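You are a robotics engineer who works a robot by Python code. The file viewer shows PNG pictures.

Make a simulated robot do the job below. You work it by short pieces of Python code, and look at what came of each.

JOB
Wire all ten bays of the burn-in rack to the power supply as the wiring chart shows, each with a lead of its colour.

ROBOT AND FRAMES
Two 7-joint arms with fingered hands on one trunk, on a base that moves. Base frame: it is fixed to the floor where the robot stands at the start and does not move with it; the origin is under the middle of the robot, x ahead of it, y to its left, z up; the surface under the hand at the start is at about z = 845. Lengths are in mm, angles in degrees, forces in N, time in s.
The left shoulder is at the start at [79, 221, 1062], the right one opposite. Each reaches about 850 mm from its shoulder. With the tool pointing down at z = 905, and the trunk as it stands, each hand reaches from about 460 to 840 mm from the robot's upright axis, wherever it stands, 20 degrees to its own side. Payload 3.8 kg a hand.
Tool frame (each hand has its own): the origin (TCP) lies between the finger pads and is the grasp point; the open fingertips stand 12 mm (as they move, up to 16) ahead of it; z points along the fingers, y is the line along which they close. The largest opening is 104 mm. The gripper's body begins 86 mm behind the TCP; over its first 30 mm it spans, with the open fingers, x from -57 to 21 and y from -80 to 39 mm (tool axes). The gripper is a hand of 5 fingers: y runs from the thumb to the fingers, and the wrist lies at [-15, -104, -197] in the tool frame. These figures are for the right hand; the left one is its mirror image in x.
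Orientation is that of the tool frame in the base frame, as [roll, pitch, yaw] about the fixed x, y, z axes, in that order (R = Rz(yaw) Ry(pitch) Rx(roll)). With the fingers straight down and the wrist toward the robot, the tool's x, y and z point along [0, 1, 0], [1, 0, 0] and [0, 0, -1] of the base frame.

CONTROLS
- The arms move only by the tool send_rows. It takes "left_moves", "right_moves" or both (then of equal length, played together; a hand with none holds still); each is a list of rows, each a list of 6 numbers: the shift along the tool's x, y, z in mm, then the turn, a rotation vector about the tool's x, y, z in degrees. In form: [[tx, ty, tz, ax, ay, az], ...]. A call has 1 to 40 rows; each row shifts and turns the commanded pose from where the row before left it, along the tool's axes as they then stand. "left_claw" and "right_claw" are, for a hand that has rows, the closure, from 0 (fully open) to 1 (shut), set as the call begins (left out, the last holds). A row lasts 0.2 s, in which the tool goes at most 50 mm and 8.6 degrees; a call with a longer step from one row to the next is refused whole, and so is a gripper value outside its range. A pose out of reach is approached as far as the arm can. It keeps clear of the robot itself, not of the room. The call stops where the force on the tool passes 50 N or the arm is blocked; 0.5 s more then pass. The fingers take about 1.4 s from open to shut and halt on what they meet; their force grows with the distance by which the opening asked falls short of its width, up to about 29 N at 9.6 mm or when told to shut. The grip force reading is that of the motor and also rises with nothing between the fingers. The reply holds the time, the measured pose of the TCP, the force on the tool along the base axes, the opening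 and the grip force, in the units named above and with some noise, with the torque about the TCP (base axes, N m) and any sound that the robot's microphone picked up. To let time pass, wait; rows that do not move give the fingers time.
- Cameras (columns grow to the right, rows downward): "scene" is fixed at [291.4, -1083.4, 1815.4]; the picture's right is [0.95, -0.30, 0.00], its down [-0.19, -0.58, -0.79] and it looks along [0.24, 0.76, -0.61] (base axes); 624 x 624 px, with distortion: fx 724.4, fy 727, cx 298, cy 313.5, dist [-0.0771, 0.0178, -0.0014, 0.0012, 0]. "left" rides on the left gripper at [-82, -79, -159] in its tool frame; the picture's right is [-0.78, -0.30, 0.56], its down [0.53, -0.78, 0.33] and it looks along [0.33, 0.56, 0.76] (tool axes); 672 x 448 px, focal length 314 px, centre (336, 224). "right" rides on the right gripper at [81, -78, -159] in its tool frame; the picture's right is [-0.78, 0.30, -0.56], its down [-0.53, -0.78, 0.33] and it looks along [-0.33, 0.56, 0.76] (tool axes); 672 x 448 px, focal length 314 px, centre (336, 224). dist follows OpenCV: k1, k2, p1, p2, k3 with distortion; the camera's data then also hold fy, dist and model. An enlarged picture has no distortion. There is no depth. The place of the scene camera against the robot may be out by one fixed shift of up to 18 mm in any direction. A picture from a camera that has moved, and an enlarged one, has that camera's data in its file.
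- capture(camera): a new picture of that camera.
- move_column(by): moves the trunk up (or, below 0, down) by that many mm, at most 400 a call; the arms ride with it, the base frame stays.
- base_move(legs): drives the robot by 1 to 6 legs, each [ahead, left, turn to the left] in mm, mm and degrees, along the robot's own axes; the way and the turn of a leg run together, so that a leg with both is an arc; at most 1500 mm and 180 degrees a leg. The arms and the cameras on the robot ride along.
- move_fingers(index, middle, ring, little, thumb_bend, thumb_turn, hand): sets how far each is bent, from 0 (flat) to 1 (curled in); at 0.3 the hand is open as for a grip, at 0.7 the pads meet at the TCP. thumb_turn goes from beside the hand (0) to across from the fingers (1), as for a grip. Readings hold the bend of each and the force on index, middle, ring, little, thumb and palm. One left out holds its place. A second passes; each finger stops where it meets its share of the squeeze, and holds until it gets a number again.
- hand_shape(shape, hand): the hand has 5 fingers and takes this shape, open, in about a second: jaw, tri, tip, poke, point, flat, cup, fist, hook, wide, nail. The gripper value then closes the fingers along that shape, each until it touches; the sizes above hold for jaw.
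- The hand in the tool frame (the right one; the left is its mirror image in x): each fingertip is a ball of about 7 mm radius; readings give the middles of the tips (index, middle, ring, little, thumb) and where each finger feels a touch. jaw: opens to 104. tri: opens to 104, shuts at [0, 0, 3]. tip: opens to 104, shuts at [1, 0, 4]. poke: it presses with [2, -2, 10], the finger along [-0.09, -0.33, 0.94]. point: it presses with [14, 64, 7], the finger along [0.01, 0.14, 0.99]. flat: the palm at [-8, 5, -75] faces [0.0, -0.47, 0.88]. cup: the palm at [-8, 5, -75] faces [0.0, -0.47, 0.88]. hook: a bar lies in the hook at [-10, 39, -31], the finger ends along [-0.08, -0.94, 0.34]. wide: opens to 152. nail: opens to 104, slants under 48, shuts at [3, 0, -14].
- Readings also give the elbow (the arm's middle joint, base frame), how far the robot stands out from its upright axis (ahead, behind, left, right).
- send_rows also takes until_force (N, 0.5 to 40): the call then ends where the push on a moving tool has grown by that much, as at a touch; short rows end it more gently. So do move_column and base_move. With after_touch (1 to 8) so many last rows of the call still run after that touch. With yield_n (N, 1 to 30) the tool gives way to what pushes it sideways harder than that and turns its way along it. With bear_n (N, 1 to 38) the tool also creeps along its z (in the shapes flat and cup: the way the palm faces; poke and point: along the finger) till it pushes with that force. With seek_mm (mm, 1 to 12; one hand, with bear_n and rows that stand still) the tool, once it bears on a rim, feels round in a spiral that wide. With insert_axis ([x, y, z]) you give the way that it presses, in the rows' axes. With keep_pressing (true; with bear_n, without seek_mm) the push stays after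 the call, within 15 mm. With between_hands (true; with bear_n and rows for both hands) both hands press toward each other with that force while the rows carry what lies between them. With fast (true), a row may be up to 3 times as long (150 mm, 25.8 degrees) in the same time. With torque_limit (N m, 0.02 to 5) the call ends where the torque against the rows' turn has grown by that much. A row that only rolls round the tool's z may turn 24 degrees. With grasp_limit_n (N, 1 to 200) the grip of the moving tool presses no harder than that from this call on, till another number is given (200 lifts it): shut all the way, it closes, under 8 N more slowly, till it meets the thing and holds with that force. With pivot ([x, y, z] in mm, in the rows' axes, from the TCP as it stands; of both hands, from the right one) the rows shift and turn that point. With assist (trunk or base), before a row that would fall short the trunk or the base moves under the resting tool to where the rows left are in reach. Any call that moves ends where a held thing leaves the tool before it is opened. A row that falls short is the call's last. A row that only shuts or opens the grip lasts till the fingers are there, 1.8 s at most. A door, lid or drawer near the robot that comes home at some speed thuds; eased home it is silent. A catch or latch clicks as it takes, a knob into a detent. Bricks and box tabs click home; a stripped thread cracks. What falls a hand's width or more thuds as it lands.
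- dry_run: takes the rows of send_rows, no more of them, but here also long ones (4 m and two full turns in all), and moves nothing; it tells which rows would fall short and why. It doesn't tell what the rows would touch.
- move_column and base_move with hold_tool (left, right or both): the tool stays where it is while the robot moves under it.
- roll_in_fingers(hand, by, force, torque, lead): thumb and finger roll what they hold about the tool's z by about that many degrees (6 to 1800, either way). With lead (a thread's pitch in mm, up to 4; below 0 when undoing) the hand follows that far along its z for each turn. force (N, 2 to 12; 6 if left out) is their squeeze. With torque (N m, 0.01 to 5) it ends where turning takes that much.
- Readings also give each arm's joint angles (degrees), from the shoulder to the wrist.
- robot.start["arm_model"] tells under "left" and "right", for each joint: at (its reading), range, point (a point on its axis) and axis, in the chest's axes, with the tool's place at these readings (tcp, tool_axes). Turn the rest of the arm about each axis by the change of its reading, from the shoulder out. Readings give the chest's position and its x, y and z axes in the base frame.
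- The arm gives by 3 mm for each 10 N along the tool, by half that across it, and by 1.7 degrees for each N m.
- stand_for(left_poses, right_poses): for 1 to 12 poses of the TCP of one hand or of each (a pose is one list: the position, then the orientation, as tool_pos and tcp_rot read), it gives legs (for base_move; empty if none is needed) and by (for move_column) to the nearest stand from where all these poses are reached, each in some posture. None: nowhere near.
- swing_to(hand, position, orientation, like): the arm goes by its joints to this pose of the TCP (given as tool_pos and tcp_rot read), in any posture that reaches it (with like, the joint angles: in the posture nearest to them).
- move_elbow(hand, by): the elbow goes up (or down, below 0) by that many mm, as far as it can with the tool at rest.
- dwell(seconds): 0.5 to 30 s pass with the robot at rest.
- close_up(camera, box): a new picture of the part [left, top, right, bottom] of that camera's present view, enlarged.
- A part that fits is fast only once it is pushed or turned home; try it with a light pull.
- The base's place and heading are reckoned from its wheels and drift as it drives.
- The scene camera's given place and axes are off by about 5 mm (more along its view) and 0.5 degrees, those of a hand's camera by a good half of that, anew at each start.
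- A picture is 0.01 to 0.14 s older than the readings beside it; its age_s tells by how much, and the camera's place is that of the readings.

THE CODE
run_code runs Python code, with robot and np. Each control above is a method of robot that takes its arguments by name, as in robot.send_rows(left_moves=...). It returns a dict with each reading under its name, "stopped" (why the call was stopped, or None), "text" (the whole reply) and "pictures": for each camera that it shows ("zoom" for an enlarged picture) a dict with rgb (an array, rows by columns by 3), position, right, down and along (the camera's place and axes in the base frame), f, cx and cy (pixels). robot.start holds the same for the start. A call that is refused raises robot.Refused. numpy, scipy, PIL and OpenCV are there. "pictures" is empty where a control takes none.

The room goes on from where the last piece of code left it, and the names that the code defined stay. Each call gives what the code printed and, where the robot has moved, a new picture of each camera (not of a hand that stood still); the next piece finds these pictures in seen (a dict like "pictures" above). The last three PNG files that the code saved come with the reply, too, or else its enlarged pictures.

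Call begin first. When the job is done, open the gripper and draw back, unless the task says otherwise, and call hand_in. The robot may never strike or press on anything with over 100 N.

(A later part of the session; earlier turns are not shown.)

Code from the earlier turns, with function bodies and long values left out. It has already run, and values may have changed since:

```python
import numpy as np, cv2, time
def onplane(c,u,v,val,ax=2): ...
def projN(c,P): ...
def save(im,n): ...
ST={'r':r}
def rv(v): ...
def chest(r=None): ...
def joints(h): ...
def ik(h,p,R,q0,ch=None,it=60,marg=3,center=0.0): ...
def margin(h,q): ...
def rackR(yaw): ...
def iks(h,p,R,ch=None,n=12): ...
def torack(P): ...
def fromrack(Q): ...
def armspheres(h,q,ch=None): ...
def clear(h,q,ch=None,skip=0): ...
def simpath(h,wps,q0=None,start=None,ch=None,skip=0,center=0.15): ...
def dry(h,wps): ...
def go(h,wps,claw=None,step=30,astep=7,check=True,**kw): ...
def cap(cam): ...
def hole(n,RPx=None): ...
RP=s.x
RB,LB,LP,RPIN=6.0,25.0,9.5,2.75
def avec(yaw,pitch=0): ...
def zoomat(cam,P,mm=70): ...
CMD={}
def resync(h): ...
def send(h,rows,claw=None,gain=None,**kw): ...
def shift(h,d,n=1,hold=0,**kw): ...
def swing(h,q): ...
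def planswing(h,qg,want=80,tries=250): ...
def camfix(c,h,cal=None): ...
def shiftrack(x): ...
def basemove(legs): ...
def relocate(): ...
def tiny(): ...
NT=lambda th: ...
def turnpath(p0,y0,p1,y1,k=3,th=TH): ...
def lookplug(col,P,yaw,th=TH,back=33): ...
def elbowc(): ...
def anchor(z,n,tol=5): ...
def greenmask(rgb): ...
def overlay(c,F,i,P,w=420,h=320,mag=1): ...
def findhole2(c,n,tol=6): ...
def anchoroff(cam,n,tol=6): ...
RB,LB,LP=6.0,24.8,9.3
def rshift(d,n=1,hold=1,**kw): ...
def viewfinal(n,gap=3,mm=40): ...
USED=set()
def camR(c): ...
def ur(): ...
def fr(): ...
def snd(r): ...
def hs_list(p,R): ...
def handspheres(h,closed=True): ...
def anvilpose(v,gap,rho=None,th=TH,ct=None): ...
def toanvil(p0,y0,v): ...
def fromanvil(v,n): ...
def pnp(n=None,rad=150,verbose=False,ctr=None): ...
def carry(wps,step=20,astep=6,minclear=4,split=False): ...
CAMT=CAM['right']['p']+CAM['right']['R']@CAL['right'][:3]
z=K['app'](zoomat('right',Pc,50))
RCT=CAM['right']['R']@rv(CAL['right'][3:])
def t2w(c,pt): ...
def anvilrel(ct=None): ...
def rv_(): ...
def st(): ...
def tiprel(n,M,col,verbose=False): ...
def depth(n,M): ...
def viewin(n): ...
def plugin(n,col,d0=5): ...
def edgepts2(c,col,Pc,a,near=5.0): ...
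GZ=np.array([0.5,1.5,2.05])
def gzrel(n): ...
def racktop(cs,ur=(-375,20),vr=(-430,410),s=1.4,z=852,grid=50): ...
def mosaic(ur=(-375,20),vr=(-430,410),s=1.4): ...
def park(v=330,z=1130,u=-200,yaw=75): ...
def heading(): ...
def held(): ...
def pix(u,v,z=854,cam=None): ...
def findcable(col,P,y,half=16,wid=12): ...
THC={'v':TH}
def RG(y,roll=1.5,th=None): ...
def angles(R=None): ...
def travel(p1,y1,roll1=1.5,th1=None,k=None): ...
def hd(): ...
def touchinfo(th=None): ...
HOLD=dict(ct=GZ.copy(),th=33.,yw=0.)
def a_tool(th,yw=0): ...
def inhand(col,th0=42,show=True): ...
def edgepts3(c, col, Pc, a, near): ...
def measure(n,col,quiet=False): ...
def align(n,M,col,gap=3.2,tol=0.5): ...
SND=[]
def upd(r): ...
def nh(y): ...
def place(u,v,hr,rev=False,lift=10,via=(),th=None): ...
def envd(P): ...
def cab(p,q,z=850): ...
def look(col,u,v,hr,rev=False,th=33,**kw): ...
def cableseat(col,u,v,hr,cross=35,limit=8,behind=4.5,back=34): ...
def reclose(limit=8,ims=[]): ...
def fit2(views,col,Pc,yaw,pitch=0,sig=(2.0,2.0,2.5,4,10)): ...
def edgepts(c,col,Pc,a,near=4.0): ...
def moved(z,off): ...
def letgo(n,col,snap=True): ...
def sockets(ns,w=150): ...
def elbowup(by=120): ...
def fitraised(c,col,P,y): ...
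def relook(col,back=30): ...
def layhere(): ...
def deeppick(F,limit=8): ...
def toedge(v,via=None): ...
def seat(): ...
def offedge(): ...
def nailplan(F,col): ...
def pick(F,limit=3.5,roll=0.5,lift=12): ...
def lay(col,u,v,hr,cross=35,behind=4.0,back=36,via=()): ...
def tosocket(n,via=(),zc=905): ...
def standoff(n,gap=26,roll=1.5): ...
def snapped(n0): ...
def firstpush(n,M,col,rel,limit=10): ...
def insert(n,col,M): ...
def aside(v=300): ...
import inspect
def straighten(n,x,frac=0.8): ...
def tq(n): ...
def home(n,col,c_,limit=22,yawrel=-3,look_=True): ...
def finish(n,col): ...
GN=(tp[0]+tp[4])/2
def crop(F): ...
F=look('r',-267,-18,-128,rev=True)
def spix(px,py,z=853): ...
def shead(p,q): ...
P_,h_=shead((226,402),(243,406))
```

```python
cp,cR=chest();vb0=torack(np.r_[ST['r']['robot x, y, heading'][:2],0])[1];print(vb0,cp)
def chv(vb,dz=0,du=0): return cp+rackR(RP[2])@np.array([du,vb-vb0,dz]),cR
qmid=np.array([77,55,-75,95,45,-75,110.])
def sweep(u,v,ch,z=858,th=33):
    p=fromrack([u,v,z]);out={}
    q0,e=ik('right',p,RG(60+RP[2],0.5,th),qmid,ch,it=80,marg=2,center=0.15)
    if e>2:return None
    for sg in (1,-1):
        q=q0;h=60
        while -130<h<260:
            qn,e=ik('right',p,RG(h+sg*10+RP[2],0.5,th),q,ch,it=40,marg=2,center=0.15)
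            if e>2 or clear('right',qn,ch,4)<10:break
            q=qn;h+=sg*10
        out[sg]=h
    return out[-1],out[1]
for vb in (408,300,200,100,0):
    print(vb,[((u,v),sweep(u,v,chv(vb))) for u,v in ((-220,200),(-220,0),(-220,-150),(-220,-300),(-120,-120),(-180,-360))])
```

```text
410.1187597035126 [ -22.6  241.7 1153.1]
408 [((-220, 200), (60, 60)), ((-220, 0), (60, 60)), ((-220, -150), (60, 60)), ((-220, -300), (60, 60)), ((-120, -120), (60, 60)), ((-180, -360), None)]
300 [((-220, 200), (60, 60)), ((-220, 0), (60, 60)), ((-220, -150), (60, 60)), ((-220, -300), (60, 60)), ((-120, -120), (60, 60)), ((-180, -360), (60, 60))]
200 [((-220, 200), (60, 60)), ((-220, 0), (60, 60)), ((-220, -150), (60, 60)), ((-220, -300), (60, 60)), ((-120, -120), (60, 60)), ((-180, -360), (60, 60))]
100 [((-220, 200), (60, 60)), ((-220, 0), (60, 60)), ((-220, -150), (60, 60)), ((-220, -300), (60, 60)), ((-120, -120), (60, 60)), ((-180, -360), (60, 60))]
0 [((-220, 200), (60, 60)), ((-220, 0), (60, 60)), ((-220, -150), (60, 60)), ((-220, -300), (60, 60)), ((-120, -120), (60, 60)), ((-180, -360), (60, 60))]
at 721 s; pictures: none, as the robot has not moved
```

```python
def armc(q,ch=None):
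    P_,r_=armspheres('right',q,ch);return (envd(P_)-r_)[-7:].min()
def sweep(u,v,ch,z=858,th=33):
    p=fromrack([u,v,z]);out={}
    q0,e=ik('right',p,RG(60+RP[2],0.5,th),qmid,ch,it=80,marg=2,center=0.15)
    if e>2:return None
    for sg in (1,-1):
        q=q0;h=60
        while -130<h<260:
            qn,e=ik('right',p,RG(h+sg*10+RP[2],0.5,th),q,ch,it=40,marg=2,center=0.15)
            if e>2 or armc(qn,ch)<10 or clear('right',qn,ch,4)<-12:break
            q=qn;h+=sg*10
        out[sg]=h
    return out[-1],out[1]
spots=((-220,200),(-220,0),(-220,-150),(-220,-300),(-120,-120),(-180,-360));print(spots)
for dz in (0,-70,80):
  for vb in (408,300,200,100,0):
    print(dz,vb,[sweep(u,v,chv(vb,dz)) for u,v in spots])
```

```text
((-220, 200), (-220, 0), (-220, -150), (-220, -300), (-120, -120), (-180, -360))
0 408 [(-30, 260), (-20, 190), (-50, 110), (-80, 60), (-70, 90), None]
0 300 [(-10, 260), (-50, 260), (-30, 160), (-60, 100), (-70, 120), (-80, 70)]
0 200 [(0, 220), (-30, 260), (-10, 260), (-40, 130), (-70, 140), (-60, 100)]
0 100 [(20, 190), (-10, 260), (-40, 260), (-20, 260), (-40, 150), (-40, 130)]
0 0 [(30, 170), (0, 220), (-20, 260), (-50, 260), (-20, 150), (-70, 170)]
-70 408 [(10, 260), (-20, 180), (-50, 120), (-80, 60), (-60, 100), None]
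-70 300 [(20, 260), (0, 260), (-30, 170), (-60, 100), (-30, 130), (-80, 70)]
-70 200 [(30, 220), (10, 260), (-10, 260), (-40, 140), (-20, 150), (-50, 100)]
-70 100 [(30, 200), (20, 260), (0, 260), (-20, 190), (-10, 150), (-30, 140)]
-70 0 [(40, 180), (30, 220), (20, 260), (0, 260), (0, 150), (-20, 180)]
80 408 [(-40, 260), (-100, 120), (20, 100), None, (-70, 90), None]
80 300 [(-20, 260), (-60, 260), (-100, 110), (-90, 90), (-70, 110), (-70, 60)]
80 200 [(-10, 200), (-40, 260), (-70, 260), (-100, 90), (-70, 130), (-80, 90)]
80 100 [(10, 180), (-20, 260), (-50, 260), (-100, 160), (-60, 150), (-90, 120)]
80 0 [(30, 160), (-10, 200), (-30, 260), (-60, 260), (-40, 160), (-90, 150)]
at 721 s; pictures: none, as the robot has not moved
```

```python
def sockok(n,ch):
    res=[]
    for th in (33,50):
        R=RG(RP[2],1.5,th);p=hole(n)-avec(RP[2])*12
        q,e=ik('right',p,R,np.array([77,48,-79,83,25,-85,151.]),ch,it=80,marg=2,center=0.15)
        res.append(margin('right',q) if e<2 and armc(q,ch)>15 else -1)
    return int(min(res))
ns=['A','2','3','D','4','5','G','6','H','7','J','8','K','9','M','10'];print(ns)
for dz in (0,40,80):
  for vb in (408,300,200,100):
    print(dz,vb,[sockok(n,chv(vb,dz)) for n in ns],sweep(-219,-15,chv(vb,dz)))
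```

```text
['A', '2', '3', 'D', '4', '5', 'G', '6', 'H', '7', 'J', '8', 'K', '9', 'M', '10']
0 408 [10, 7, 11, 18, 16, 23, 33, 29, 34, 37, 36, 42, 40, 48, -1, 8] (-30, 180)
0 300 [10, 5, 6, 11, 8, 13, 23, 18, 28, 25, 33, 32, 34, 38, 40, 44] (-10, 260)
0 200 [-1, 5, 6, 10, 5, 7, 14, 10, 18, 15, 23, 21, 29, 28, 34, 35] (-30, 260)
0 100 [-1, -1, -1, -1, 8, 5, 10, 6, 12, 8, 15, 12, 19, 18, 30, 24] (-10, 260)
40 408 [14, 9, 13, 21, 19, 25, 34, 32, 34, 35, 36, 39, 39, 46, -1, -1] (-30, 160)
40 300 [8, 7, 8, 15, 10, 15, 26, 21, 32, 27, 34, 34, 34, 36, 39, 41] (-60, 260)
40 200 [-1, 3, 8, 15, 7, 9, 18, 12, 22, 17, 27, 24, 32, 31, 34, 35] (-40, 260)
40 100 [-1, -1, -1, -1, 11, 7, 14, 7, 16, 10, 18, 14, 23, 20, 33, 27] (-20, 260)
80 408 [19, 12, 16, 25, 21, 28, 34, 34, 34, 34, 36, 38, 40, 43, -1, -1] (-100, 110)
80 300 [3, 11, 11, 20, 13, 18, 30, 23, 34, 30, 34, 34, 34, 35, 40, 40] (-60, 260)
80 200 [-1, 2, 12, 15, 10, 12, 22, 15, 26, 20, 31, 27, 34, 34, 35, 34] (-40, 260)
80 100 [-1, -1, -1, -1, 10, 11, 19, 11, 20, 13, 23, 17, 27, 23, 34, 30] (-30, 260)
at 721 s; pictures: none, as the robot has not moved
```

```python
carry([(CMD['right'][0]+[0,0,40],CMD['right'][1])]+travel(fromrack([-190,0,1000]),90,1.0,33),step=40,astep=8)
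r=upd(robot.move_column(by=40));print(r['stopped'],r['chest position']);resync('left');resync('right')
basemove([[0,-110,0]]);print(relocate(),RP)
cp,cR=chest();vb0=torack(np.r_[ST['r']['robot x, y, heading'][:2],0])[1]
F=look('r',-219,-15,-44);save(crop(F),'a.png');print(joints('right'),elbowc())
```

```text
None [-33.8, 240.9, 1193.5]
base None [-18.4, 131.9, 7.2] [-676.19  298.76    0.  ]
locate ['2', '3', 'A', 'B', '4', '5', 'D', '9', 'L', 'M'] [-1.62 -0.32 -0.02 -1.56] rms 0.28
[-0.78 -1.12 -0.15 -1.56] [691.08 -74.24   7.58  65.1   54.12 964.17 888.     0.27  -0.44]
{'err': 91.6, 'clear': 4, 'marg': 1, 'armarm': 354, 'jump': 22, 'q': array([  29.,   50.,  -42.,  118.,   18., -114.,  171.])} right hand would fall short: row 3 (row 3: the arm would meet the robot's body; short by 6.0 mm and 6.0 degrees; another posture of the arm reaches the last pose; with assist the robot looks for a place from which the rows are in reach)
right fingertips at the last pose, as now bent (base frame): [[444.0, -117.0, 883.0], [428.0, -79.0, 922.0], [415.0, -66.0, 921.0], [405.0, -57.0, 919.0], [464.0, 
Traceback (most recent call last):
  File "code124", line 5, in <module>
    F=look('r',-219,-15,-44);save(crop(F),'a.png');print(joints('right'),elbowc())
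  File "code86", line 25, in look
    F=_look(col,u,v,hr,rev=rev,th=th,**kw);z=F['c'];F['p0']=np.array([F['x'][0],F['x'][1],853.]);nailplan(F,col);COL['c']=col;return F
  File "code74", line 19, in look
    carry(w,step=40,astep=8);send('right',[[0]*6],claw=0.8)
    ~~~~~^^^^^^^^^^^^^^^^^^^
  File "code55", line 27, in carry
    if 'every row is in reach' not in d or s['clear']<minclear or s['armarm']<30: print(s,d[:400]);raise RuntimeError('unsafe')
                                                                                                   ^^^^^^^^^^^^^^^^^^^^^^^^^^^^
RuntimeError: unsafe
at 730 s; pictures: scene, right, left, 3173_zoom.png, 3174_zoom.png, 3175_zoom.png
```

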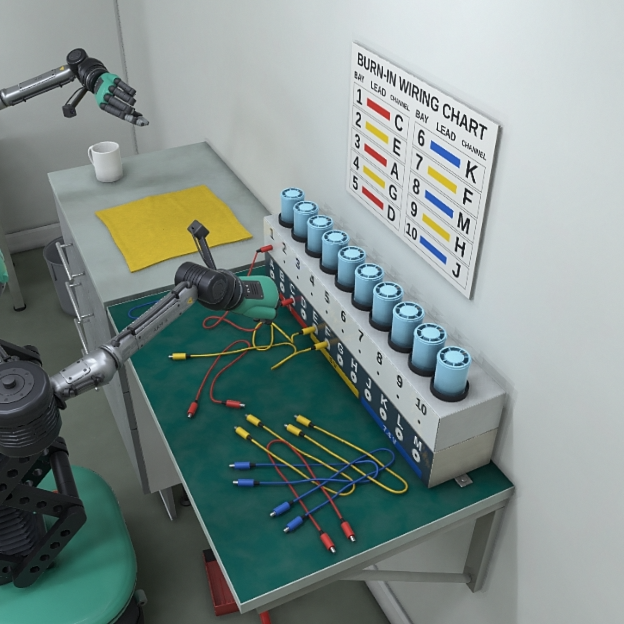

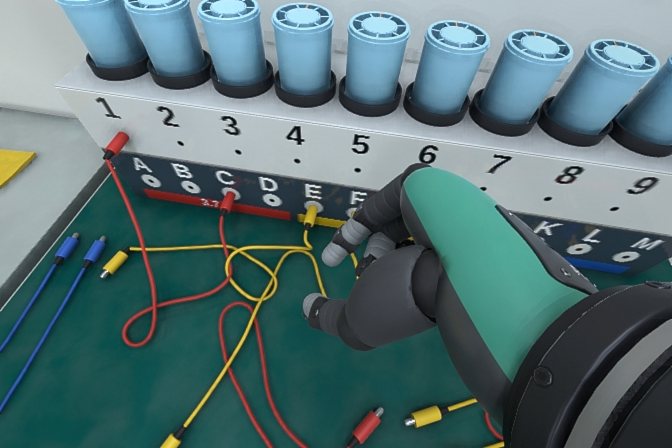

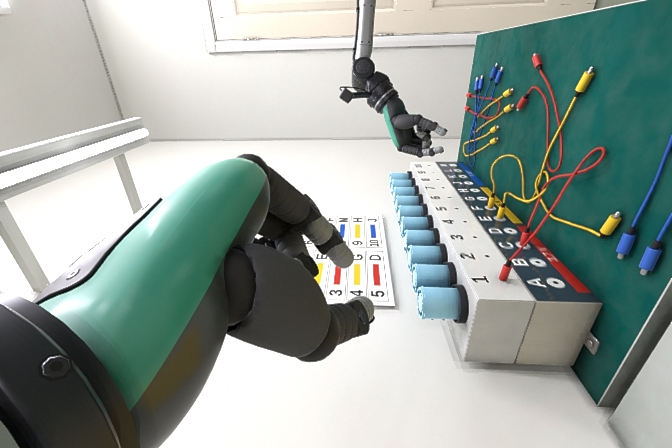

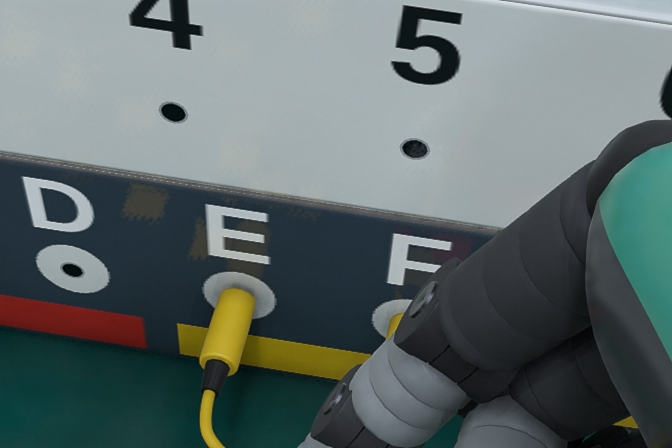

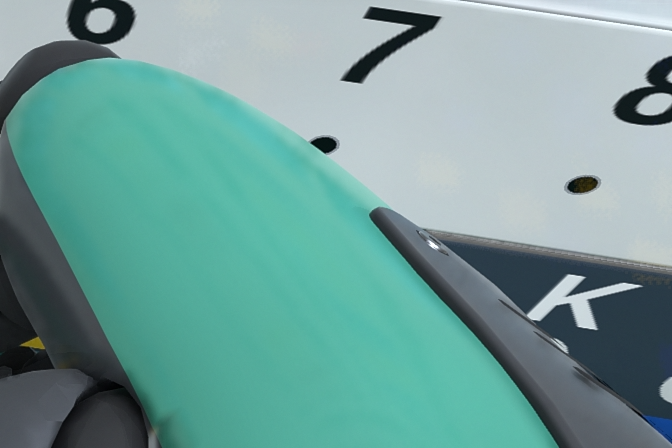

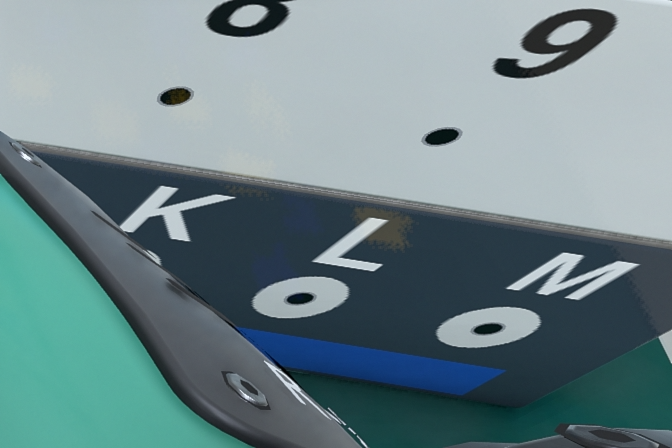

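```python
P=fromrack([-219,-15,880])
for th in (33,22,10,0):
    for hr in (-44,):
        y=hr+RP[2];w=travel(P+[0,0,50]-20*avec(y),y,1.0,th)+[(P-[0,0,22],RG(y,1.0,th))]
        d=dry('right',w)['text'];print(th,hr,simpath('right',w,skip=4),d[:200].replace('\n',' '))
    print([(np.round(q).tolist(),round(armc(q))) for q in iks('right',P,RG(y,1.0,th),n=20)][:5])
print(joints('right'));tiny()
```

```text
33 -44 {'err': 87.0, 'clear': -18, 'marg': 1, 'armarm': 357, 'jump': 17, 'q': array([  34.,   46.,  -46.,  108.,   16., -114.,  171.])} right hand would fall short: row 3 (row 3: the arm would meet the robot's body; short by 4.0 mm and 5.0 degrees; another posture of the arm reaches the last pose; with assist the robot looks for a pla
[([104.0, 39.0, -126.0, 102.0, 74.0, -103.0, -151.0], 185), ([104.0, 39.0, -125.0, 102.0, -106.0, 104.0, 29.0], 185), ([20.0, -16.0, 0.0, 102.0, -68.0, -109.0, 121.0], 90), ([20.0, -17.0, 1.0, 102.0, 111.0, 108.0, -60.0], 91)]
22 -44 {'err': 68.6, 'clear': 10, 'marg': 1, 'armarm': 348, 'jump': 15, 'q': array([  60.,   50.,  -69.,   97.,   47., -114.,  171.])} right hand would fall short: row 3, 4 (row 3: the arm would meet the robot's body; short by 16.0 mm and 17.0 degrees; another posture of the arm reaches the last pose; with assist the robot looks for 
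[([103.0, 42.0, -121.0, 98.0, -101.0, 103.0, 17.0], 200), ([104.0, 42.0, -122.0, 98.0, 80.0, -103.0, -163.0], 201), ([27.0, -20.0, 8.0, 98.0, 111.0, 112.0, -70.0], 97), ([26.0, -20.0, 8.0, 98.0, -69.0, -112.0, 110.0], 97)]
10 -44 {'err': 42.0, 'clear': 22, 'marg': 1, 'armarm': 349, 'jump': 11, 'q': array([  75.,   47.,  -84.,   88.,   66., -114.,  171.])} right hand would fall short: row 3, 4 (row 3: joint 6, 7 at its end (1 is at the shoulder); short by 20.0 mm and 20.0 degrees; another posture of the arm reaches the last pose; with assist the robot l
[([102.0, 43.0, -118.0, 93.0, -94.0, 103.0, 5.0], 204)]
0 -44 {'err': 10.8, 'clear': 27, 'marg': 1, 'armarm': 353, 'jump': 42, 'q': array([ 116.,   30., -146.,   84.,  112.,  -86.,  171.])} every row is in reach right fingertips at the last pose, as now bent (base frame): [[466.0, -134.0, 854.0], [471.0, -111.0, 906.0], [460.0, -100.0, 915.0], [451.0, -92.0, 921.0], [487.0, -105.0, 857.0
[([102.0, 43.0, -117.0, 86.0, -87.0, 104.0, -6.0], 187)]
[ 60.3  80.4 -53.7 113.2  83.5 -45.5  49.9]
at 730 s; pictures: scene
```

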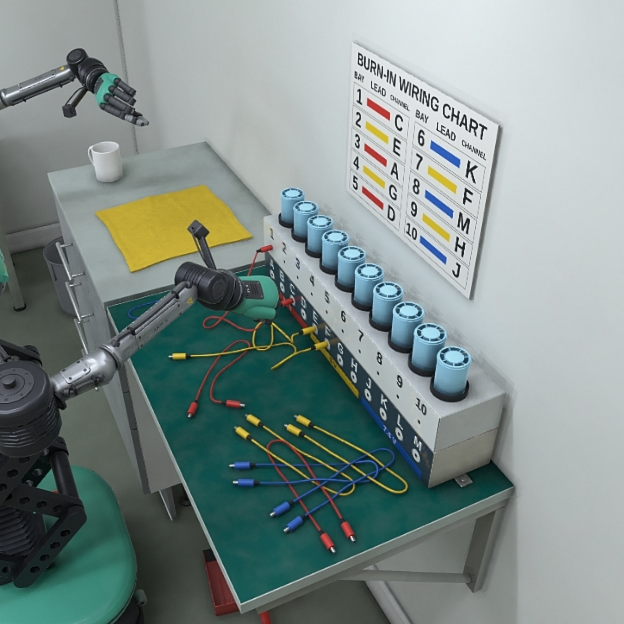

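```python
cp,cR=chest()
def flip(q):
    q=np.array(q,float);q[4]=(q[4]+360)%360-180;q[5]=-q[5];q[6]=(q[6]+360)%360-180;return q
def sweep2(u,v,ch,z=858,th=33,seed=None):
    p=fromrack([u,v,z]);out={}
    q0,e=ik('right',p,RG(20+RP[2],0.5,th),flip([90,50,-90,95,55,-85,130]),ch,it=80,marg=2,center=0.15)
    if e>2:return None
    for sg in (1,-1):
        q=q0;h=20
        while -200<h<260:
            qn,e=ik('right',p,RG(h+sg*10+RP[2],0.5,th),q,ch,it=40,marg=2,center=0.15)
            if e>2 or armc(qn,ch)<10 or clear('right',qn,ch,4)<-12:break
            q=qn;h+=sg*10
        out[sg]=h
    return out[-1],out[1]
print(spots)
for vb in (408,300,200,100):print(vb,[sweep2(u,v,chv(vb)) for u,v in spots])
def sockok2(n,ch):
    res=[]
    for th in (33,50):
        R=RG(RP[2],1.5,th);p=hole(n)-avec(RP[2])*12
        q,e=ik('right',p,R,flip([77,48,-79,83,35,-85,151.]),ch,it=80,marg=2,center=0.15)
        res.append(margin('right',q) if e<2 and armc(q,ch)>15 else -1)
    return int(min(res))
print(ns)
for vb in (408,300,200):print(vb,[sockok2(n,chv(vb)) for n in ns])
```

```text
((-220, 200), (-220, 0), (-220, -150), (-220, -300), (-120, -120), (-180, -360))
408 [(-200, 30), None, (-100, 50), (-70, 40), (-70, 60), (-40, 20)]
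300 [(-200, 50), (-200, 20), (-120, 70), (-90, 50), (-70, 70), (-70, 40)]
200 [(-50, 130), (-200, 40), (-140, 20), (-110, 60), (-70, 80), (-80, 60)]
100 [(0, 130), (-200, 50), (-200, 30), None, (-70, 100), (-100, 70)]
['A', '2', '3', 'D', '4', '5', 'G', '6', 'H', '7', 'J', '8', 'K', '9', 'M', '10']
408 [25, 27, 22, 16, 17, 13, 7, 11, 6, 11, 7, 14, 11, 21, -1, -1]
300 [4, 24, 26, 24, 26, 20, 12, 15, 9, 12, 7, 11, 6, 12, 11, 16]
200 [-1, -1, 18, 20, 25, 27, 19, 23, 15, 18, 11, 13, 8, 11, 6, 11]
at 730 s; pictures: none, as the robot has not moved
```

```python
pg=fromrack([-230,-40,1080]);Rg=RG(RP[2]-20,1.0,33)
qB,e=ik('right',pg,Rg,[104,42,-121,100,-106,100,10],it=80,marg=3,center=0.15);print(qB,e)
W,s=planswing('right',qB,want=90);print(s,np.round(W))
```

```text
[ 134.84   60.08 -123.37  125.56 -109.97  112.     -4.67] 0.0002487054412536955
98.46450920921218 [[  84.   70.  -86.  122.   24.  -24.   43.]
 [  96.   96.  -97.  120.  -59.   62.   26.]
 [ 135.   60. -123.  126. -110.  112.   -5.]]
at 730 s; pictures: none, as the robot has not moved
```

```python
for q in W:
    swing('right',q);print(joints('right'),np.round(joints('right')-q))
    if np.abs(joints('right')-q).max()>25: raise RuntimeError('posture differs')
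def nh(y): return (y+75)%360-75 if joints('right')[5]<0 and FAM['f']=='A' else (y+230)%360-230
FAM={'f':'B'}
def nh(y): return (y+75)%360-75 if FAM['f']=='A' else (y+230)%360-230
print(angles())
F=look('r',-219,-15,-44);save(crop(F),'a.png');print(joints('right'),elbowc())
```

```text
[ 78.9  69.8 -81.3 122.   25.5 -24.2  40.5] [-5. -0.  5. -0.  1. -1. -3.]
[ 91.7  96.5 -91.3 120.1 -58.3  62.6  25.8] [-5.  0.  6.  0.  1.  0. -0.]
[ 132.2   61.2 -120.6  125.7 -111.3  112.9   -5.4] [-3.  1.  3.  0. -1.  1. -1.]
(np.float64(-12.230761595515588), np.float64(32.91019061823069), np.float64(1.3433402585737415))
look [-221.62  -13.6   853.  ] hand heading -37.3 inl 0.89
nails: along 0 open 20 shift 0 clear 20 between 0 raised 0.0
[ 104.2   38.9 -123.8  107.2 -104.3  107.1   33.5] 188
at 738 s; pictures: scene, right, a.png
```

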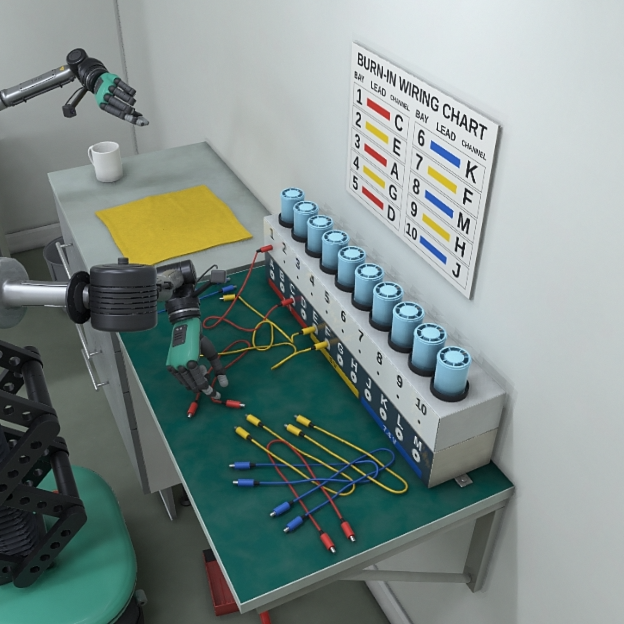

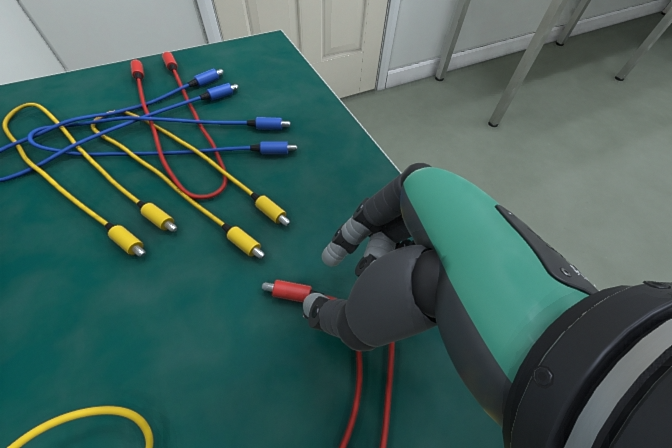

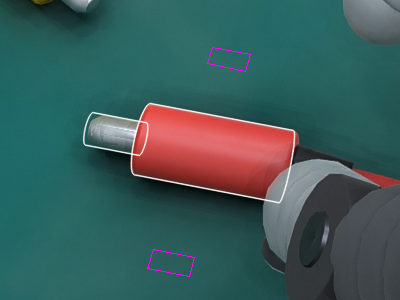

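```python
GZT=GZ.copy();GZN=np.array([3.2,-1.4,-14.3]);SHAPE={'s':'tip'}
def shape(s,claw=None):
    global GZ
    r=upd(robot.hand_shape(shape=s,hand='right'));SHAPE['s']=s;GZ=GZN.copy() if s=='nail' else GZT.copy()
    send('right',[[0]*6]*2,claw=claw or (0.78 if s=='nail' else 0.81))
def npick(F,th=28,limit=9,al=0,lift=14):
    y=F['y'];Rg=RG(y,0.5,th);THC['v']=th;Pc=np.r_[F['p'][:2],856.]+al*avec(y)
    go('right',[(Pc+[0,0,20]-Rg@GN,Rg),(Pc+[0,0,4]-Rg@GN,Rg)],claw=0.79);send('right',[[0]*6])
    r=shift('right',[0,0,-10],n=7,until_force=2.5)
    for i in range(4):
        r=shift('right',[0,0,-1.2],n=1,hold=2)
        if fr()[2]>2.0:break
    z0=(CMD['right'][0]+CMD['right'][1]@GN)[2];ff_=r['right_finger forces'];print('down',round(z0,1),ff_,fr(),r['right_touch'])
    if z0>854.5 or max(ff_[1:4])>0.8: raise RuntimeError('fingers stand on something')
    send('right',[[0]*6]*5,claw=1.0,grasp_limit_n=5);shift('right',[0,0,lift],n=2,hold=1);send('right',[[0]*6]*3,claw=1.0,grasp_limit_n=limit);st()
    if not held():raise RuntimeError('not held')
shape('nail');npick(F)
im=inhand('r',28);save(np.hstack([im,zoomat('scene',CMD['right'][0]+[0,0,10],110)['rgb'][162:462,112:512]]),'a.png')
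```

```text
down 852.5 [0.7, 0.0, 0.0, 0.0, 2.8, 0.0] [0.27 0.11 3.54] [[-2.4, 21.1, -7.2], None, None, None, [-1.6, -20.5, -7.6]]
[-0.09 -0.1   0.29] [ 0.8  2.2 23.5] [3.4, 0.0, 0.0, 0.0, 3.4, 0.0] 5.5 [3.8, 9.3, -12.9] [3.6, -14.2, -14.7] None
in hand [  1.51  -0.12 -13.92  17.13   3.22] 445
at 748 s; pictures: scene, right, a.png
```

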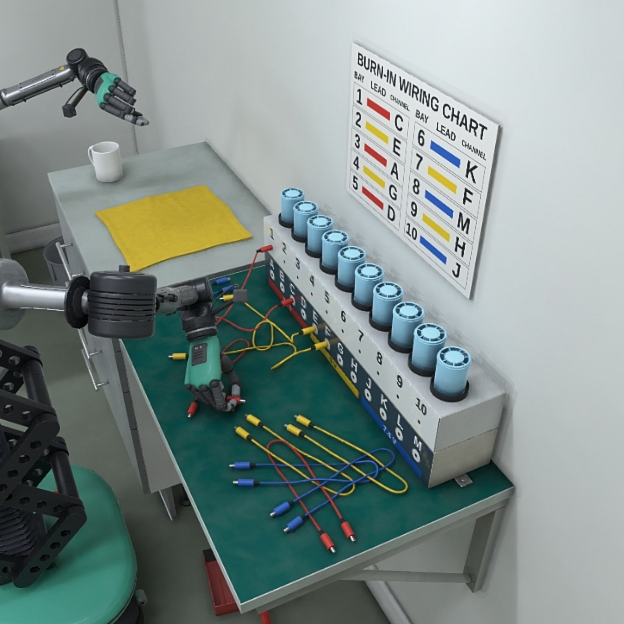

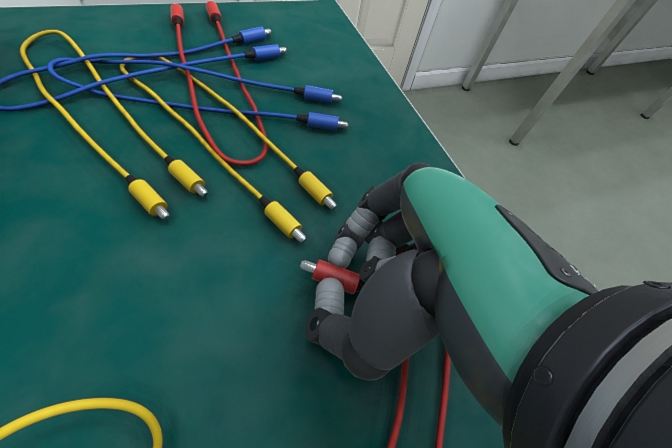

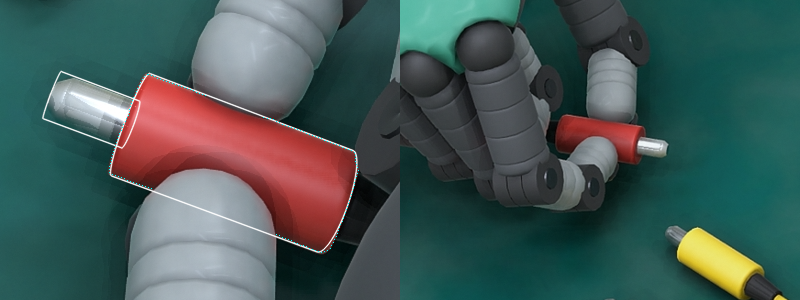

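```python
Ph,rh=handspheres('right')
for n in ('D','5'):
    out=[]
    for th in (10,15,20,23,26,30):
        R=RG(RP[2],1.5,th);p=hole(n)-avec(RP[2])*13-R@GZN;d=(envd(p+Ph@R.T)-rh);out.append((th,round(d[-1]),round(d[4:-1].min())))
    print(n,out)
def thmin(n): return (15 if n.isdigit() else 25) if SHAPE['s']=='nail' else 33
def standoff(n,gap=26,roll=1.5):
    Rg=RG(RP[2]-np.clip(HOLD['yw'],-6,6),roll,float(np.clip(HOLD['th'],thmin(n),54 if SHAPE['s']=='tip' else 45)));a=Rg@a_tool(HOLD['th'],HOLD['yw'])
    return hole(n)-avec(RP[2])*gap-a*(LP+LB/2)-Rg@HOLD['ct'],Rg
HOLD.update(th=22,yw=1.5)
tosocket('D',via=[(-160,20,890)]);M=measure('D','r');save(M['im'],'a.png');print(joints('right'),angles())
```

```text
D [(10, -43, 4), (15, -28, 6), (20, -13, 8), (23, -4, 8), (26, 6, 7), (30, 18, 7)]
5 [(10, 3, 4), (15, 7, 6), (20, 12, 8), (23, 17, 10), (26, 23, 11), (30, 32, 13)]
[0.36 0.02 0.28] [ 1.6  2.4 22.5] [3.7, 0.0, 0.0, 0.0, 3.5, 0.0] 5.4 [3.8, 9.3, -12.9] [3.3, -13.2, -15.1] None
D tip rel [-22.18   1.16   2.3 ] yaw 5.4 pitch 5.0 sd [0.13 0.5  1.24 1.01 2.53] n [20.4  0. ] pnp ['3', '4', '5', 'D'] scene True hold [  1.16   0.16 -14.08] 20.1
[  98.5   14.6 -120.    69.  -115.    83.8  -18.2] (np.float64(6.061217872362619), np.float64(25.033662349296407), np.float64(1.5661410295547629))
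at 753 s; pictures: scene, right, a.png
```

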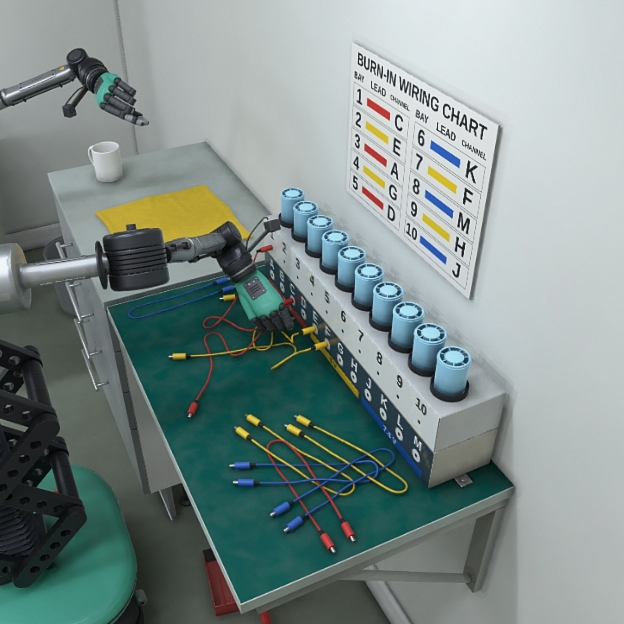

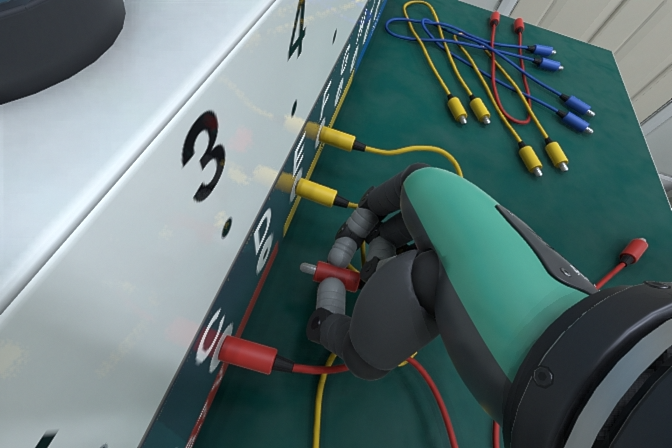

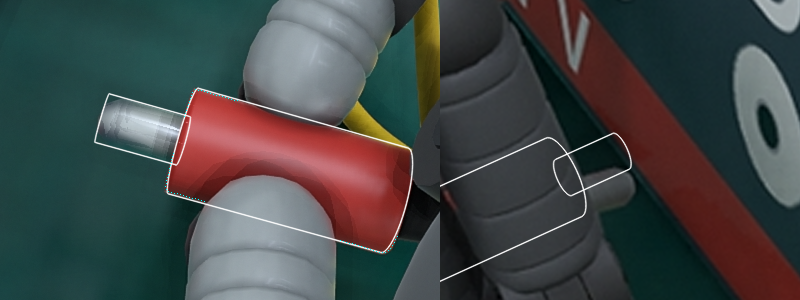

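```python
o2=anchoroff('scene','D');print('o2',o2,'K',{k:v for k,v in M['K'].items() if k not in('app','cam')}, torack(M['K']['cam']['position'])-torack(camfix(cap('right'),'right')['position']))
zs=moved(zoomat('scene',M['tip'],40),o2);im=np.clip(zs['rgb'].astype(float)*2.2,0,255).astype(np.uint8)
save(im[100:520,60:560],'a.png')
```

```text
o2 [0.02 0.02 0.04] K {'x': array([0.49, 1.93, 0.66, 0.06, 0.2 , 0.05]), 'ks': ['3', '4', '5', 'D']} [0.74 1.85 0.66]
at 753 s; pictures: a.png
```

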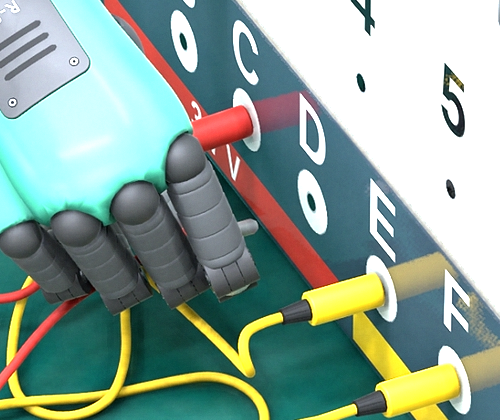

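```python
def pinscan(zs,zr,c,a,rng_=22,sig=12):
    hsv=cv2.cvtColor(cv2.GaussianBlur(np.ascontiguousarray(zs['rgb']),(0,0),0.6),cv2.COLOR_RGB2HSV).astype(np.float32);g=np.clip((105-hsv[...,1])/50,0,1)
    los=c-zr['position'];los/=np.linalg.norm(los);ax=np.cross(a,los);ax/=np.linalg.norm(ax);best=None
    T,S=np.meshgrid(np.arange(-3.6,2.6,0.3),np.arange(-5,5.01,0.3));hw=np.where(T>-1.2,RPIN-(T+1.2)*0.8,RPIN)
    ins=(T<-0.3)&(np.abs(S)<hw-0.3);out=(T>0.4)|(np.abs(S)>hw+0.4)
    for ph in np.arange(-rng_,rng_+0.1,0.5):
        aa=rv(ax*ph)@a;tip=c+aa*(LB/2+LP);l2=tip-zs['position'];b=np.cross(aa,l2);b/=np.linalg.norm(b)
        for du in (-1.2,-0.6,0,0.6,1.2):
            u,v=projN(zs,tip+(T+du)[...,None]*aa+S[...,None]*b);m=cv2.remap(g,u,v,cv2.INTER_LINEAR)
            s=m[ins].mean()-m[out].mean()-0.04*(ph/sig)**2-0.03*du**2
            if best is None or s>best[0]:best=(s,ph,du,aa)
    return best
RPIN=2.6
zr,zs=M['views'];s,ph,du,aa=pinscan(zs,zr,M['c'],M['a']);print(s,ph,du,np.degrees(np.arctan2(aa[1],aa[0]))-RP[2],np.degrees(np.arcsin(aa[2])))
Fk=dict(c=M['c'],a=aa,E=M['E']);save(np.hstack([overlay(zr,Fk,0,M['c']+aa*8,440,300),overlay(zs,Fk,1,M['c']+aa*21,360,300,2.5)]),'a.png')
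```

```text
0.8595708002302381 13.0 0.6 0.4085319967562766 -6.942382264001845
at 753 s; pictures: a.png
```

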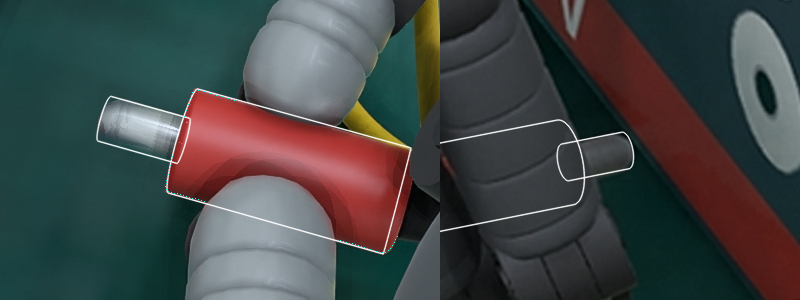

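```python
RPIN=2.7
def measure(n,col,quiet=False,pin=None):
    K=pnp(n,verbose=False);o2=anchoroff('scene',n);ct=HOLD['ct']
    c0=camfix(cap('right'),'right');Pc=t2w(c0,ct);zr=zoomat('right',Pc+avec(RP[2])*8,50)
    if K:zr=K['app'](zr)
    Pc=t2w(zr,ct);zs=moved(zoomat('scene',Pc+avec(RP[2])*20,70),o2);Rt=camR(zr)@RCT.T;a0=Rt@a_tool(HOLD['th'],HOLD['yw'])
    F=fit2([zr,zs],col,Pc,np.degrees(np.arctan2(a0[1],a0[0])),np.degrees(np.arcsin(a0[2])),(2,2,2.5,4,7));F['views']=(zr,zs);F['K']=K
    s,ph,du,aa=pinscan(zs,zr,F['c'],F['a']);used=False
    if pin or (pin is None and F['n'][1]<6 and s>0.45):
        los=F['c']-zr['position'];los/=np.linalg.norm(los);tip=F['c']+aa*(LB/2+LP)
        a1=rv(np.cross(F['a'],los)/np.linalg.norm(np.cross(F['a'],los))*ph*0.9)@F['a'];F['c']=tip-a1*(LB/2+LP)
        F.update(a=a1,tip=tip,yaw=np.degrees(np.arctan2(a1[1],a1[0])),pitch=np.degrees(np.arcsin(a1[2])));used=True
    F['tip_c']=camR(zr).T@(F['tip']-zr['position']);F['a_c']=camR(zr).T@F['a']
    F['ct']=CAMT+RCT@camR(zr).T@(F['c']-zr['position']);at=Rt.T@F['a']
    HOLD.update(ct=F['ct'],th=np.degrees(np.arctan2(at[2],at[0])),yw=-np.degrees(np.arcsin(at[1])))
    F['rel']=torack(F['tip'])-torack(hole(n))
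    F['im']=np.hstack([overlay(zr,F,0,F['c']+F['a']*8,440,300),overlay(zs,F,1,F['tip'],360,300,2.5)])
    if not quiet:print(n,'tip rel',F['rel'],'yaw',round(F['yaw']-RP[2],1),'pitch',round(F['pitch'],1),'n',F['n'],'pin',(round(s,2),ph,du,used),'pnp',K and K['ks'],'scene',o2 is not None,'hold',HOLD['ct'],round(HOLD['th'],1),round(HOLD['yw'],1))
    return F
HOLD.update(th=31,yw=1)
carry([standoff('D',gap=20)]);send('right',[[0]*6]);M=measure('D','r');st();save(M['im'],'a.png');print(angles())
```

```text
D tip rel [-15.57   0.14   1.18] yaw 3.2 pitch 5.0 n [28.6  2.6] pin (np.float64(0.95), np.float64(7.0), 0, True) pnp ['3', '4', '5', 'D'] scene True hold [  0.42   0.98 -12.37] 25.8 4.3
[-0.13  0.04 -0.33] [ 1.6  2.4 22.5] [3.7, 0.0, 0.0, 0.1, 3.4, 0.0] 5.4 [3.8, 9.3, -12.9] [3.3, -13.2, -15.1] None
(np.float64(6.568487068476003), np.float64(31.00166532114209), np.float64(1.493567802147263))
at 754 s; pictures: scene, right, a.png
```

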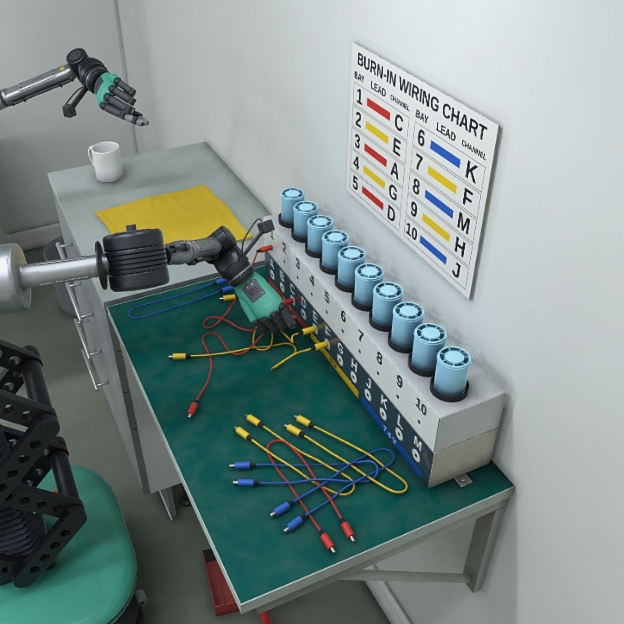

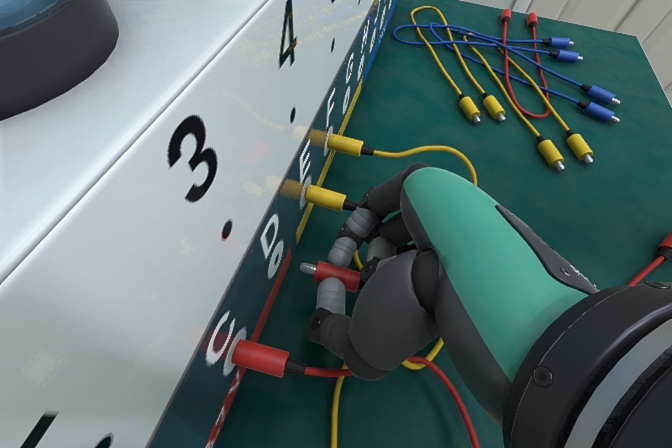

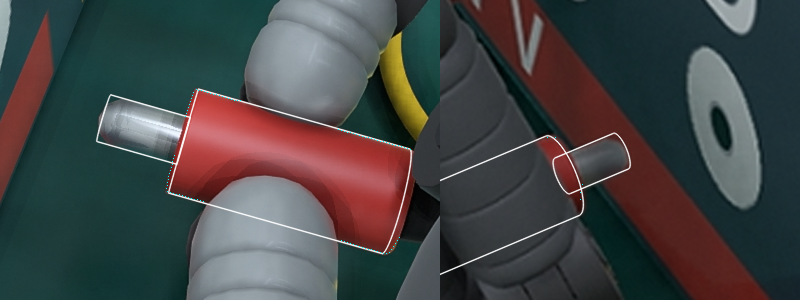

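```python
def npush(n,M,col,rel,lim=(11,15),fmax=6.5,want=4.5):
    send('right',[[0]*6],claw=1.0,grasp_limit_n=lim[0]);n0=len(SND)
    r=rshift([-rel[0]+3.5,-0.5*rel[1],-0.5*rel[2]],n=5,hold=2,until_force=4.0);log=[]
    for i in range(7):
        x,im,c_=plugin(n,col,4);tp=ST['r']['right_fingertips'];log.append((np.round(fr(),1).tolist(),np.round(x,1).tolist(),round(tp[0][0],1),round(tp[4][0],1)))
        if not held() or fr()[0]<-fmax or snapped(n0) or (x[0]>want and fr()[0]<-4):break
        if i>0 and x[0]<1.0 and fr()[0]<-3:break
        f=fr();r=rshift([1.6,np.clip(0.3*f[1],-1,1),np.clip(0.3*f[2],-1,1)],n=1,hold=2,grasp_limit_n=lim[1])
    for l in log:print('  ',l)
    return x,im,c_
rel=align('D',M,'r');x,im,c_=npush('D',M,'r',rel);st();save(np.hstack([im,viewin('D')[:,420:]]),'a.png')
```

```text
align [[-5.3, -0.4, -0.4], [-3.3, -0.2, -0.2]]
   ([-2.2, -0.2, -0.1], [1.3, 2.4, 12.4], 4.7, 3.3)
   ([-4.2, -1.1, -0.5], [2.5, 6.2, 10.9], 6.2, 3.3)
   ([-5.7, -1.2, -0.7], [3.0, 6.1, 10.7], 6.2, 3.3)
   ([-7.8, -0.5, -0.8], [3.7, 5.1, 11.3], 5.7, 3.3)
[-7.8  -0.46 -0.83] [ 2.6  4.4 20.8] [13.4, 0.0, 0.0, 0.1, 13.3, 0.0] 4.9 [5.7, 7.6, -12.7] [3.3, -13.2, -15.1] None
at 760 s; pictures: scene, right, a.png
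```

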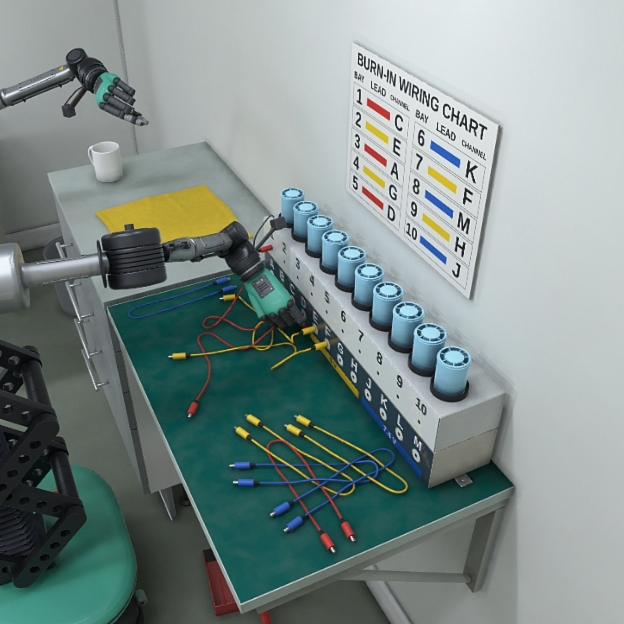

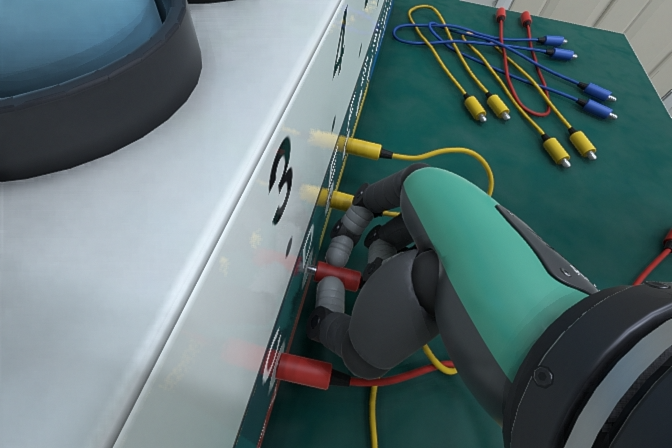

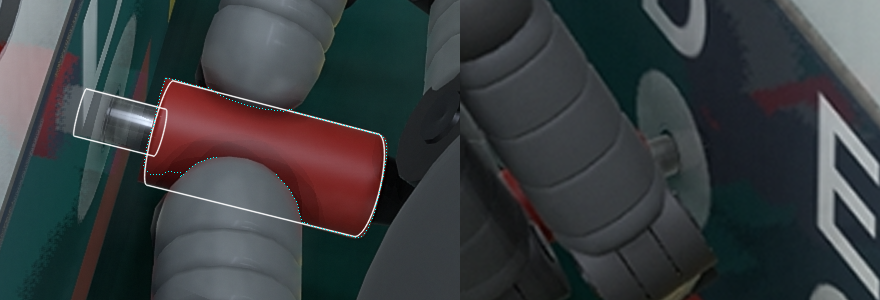

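```python
print(tq('D'));n0=len(SND)
for i in range(3):
    T=tq('D');f=fr();dv=np.clip(-T[2]/20*0.35,-1.2,1.2) if abs(T[2])>30 else 0;dz=np.clip(T[1]/20*0.3,-1.2,1.2) if abs(T[1])>30 else 0
    rshift([0.8,dv,dz],n=1,hold=2,grasp_limit_n=10);x,im,c_=plugin('D','r',4);print(x,tq('D'),gzrel('D'));st()
    if x[0]>4.4 or not held() or snapped(n0):break
save(np.hstack([im,viewin('D')[:,420:]]),'a.png')
```

```text
[-8.  1. 24.]
[ 4.41  1.45 13.  ] [-4. 66. 14.] [-13.17   2.53   1.97]
[-5.92  0.68  0.72] [ 4.6  4.3 20.7] [9.6, 0.0, 0.0, 0.1, 10.1, 0.1] 4.8 [3.8, 8.1, -14.2] [3.7, -12.6, -16.0] None
at 762 s; pictures: scene, a.png
```

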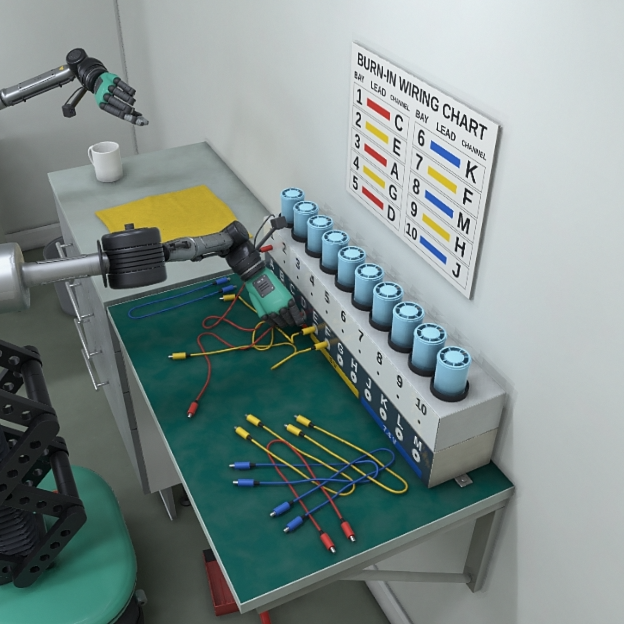

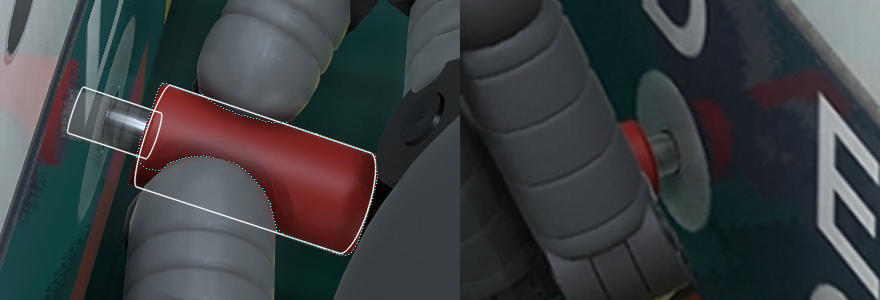

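```python
USED.add('D');send('right',[[0]*6]*3,claw=1.0,grasp_limit_n=4);st();send('right',[[0]*6]*3,claw=0.80)
x,im,c_=plugin('D','r',4.5);print(x,torack(c_)-torack(hole('D')),fr())
rshift([-25,0,30],n=2,hold=1);x2,im2,c2=plugin('D','r',4.5);print(x2)
save(np.hstack([im,viewin('D')]),'a.png')
```

```text
[-3.53  1.16  0.67] [ 4.   2.7 21.2] [4.7, 0.0, 0.0, 0.0, 5.0, 0.1] 5.8 [3.8, 8.1, -14.2] [2.7, -13.1, -15.1] None
[4.76 1.59 8.29] [-16.73  -0.53  -2.79] [-0.94  0.16  0.47]
[5.86 1.22 8.5 ]
at 769 s; pictures: scene, right, a.png
```

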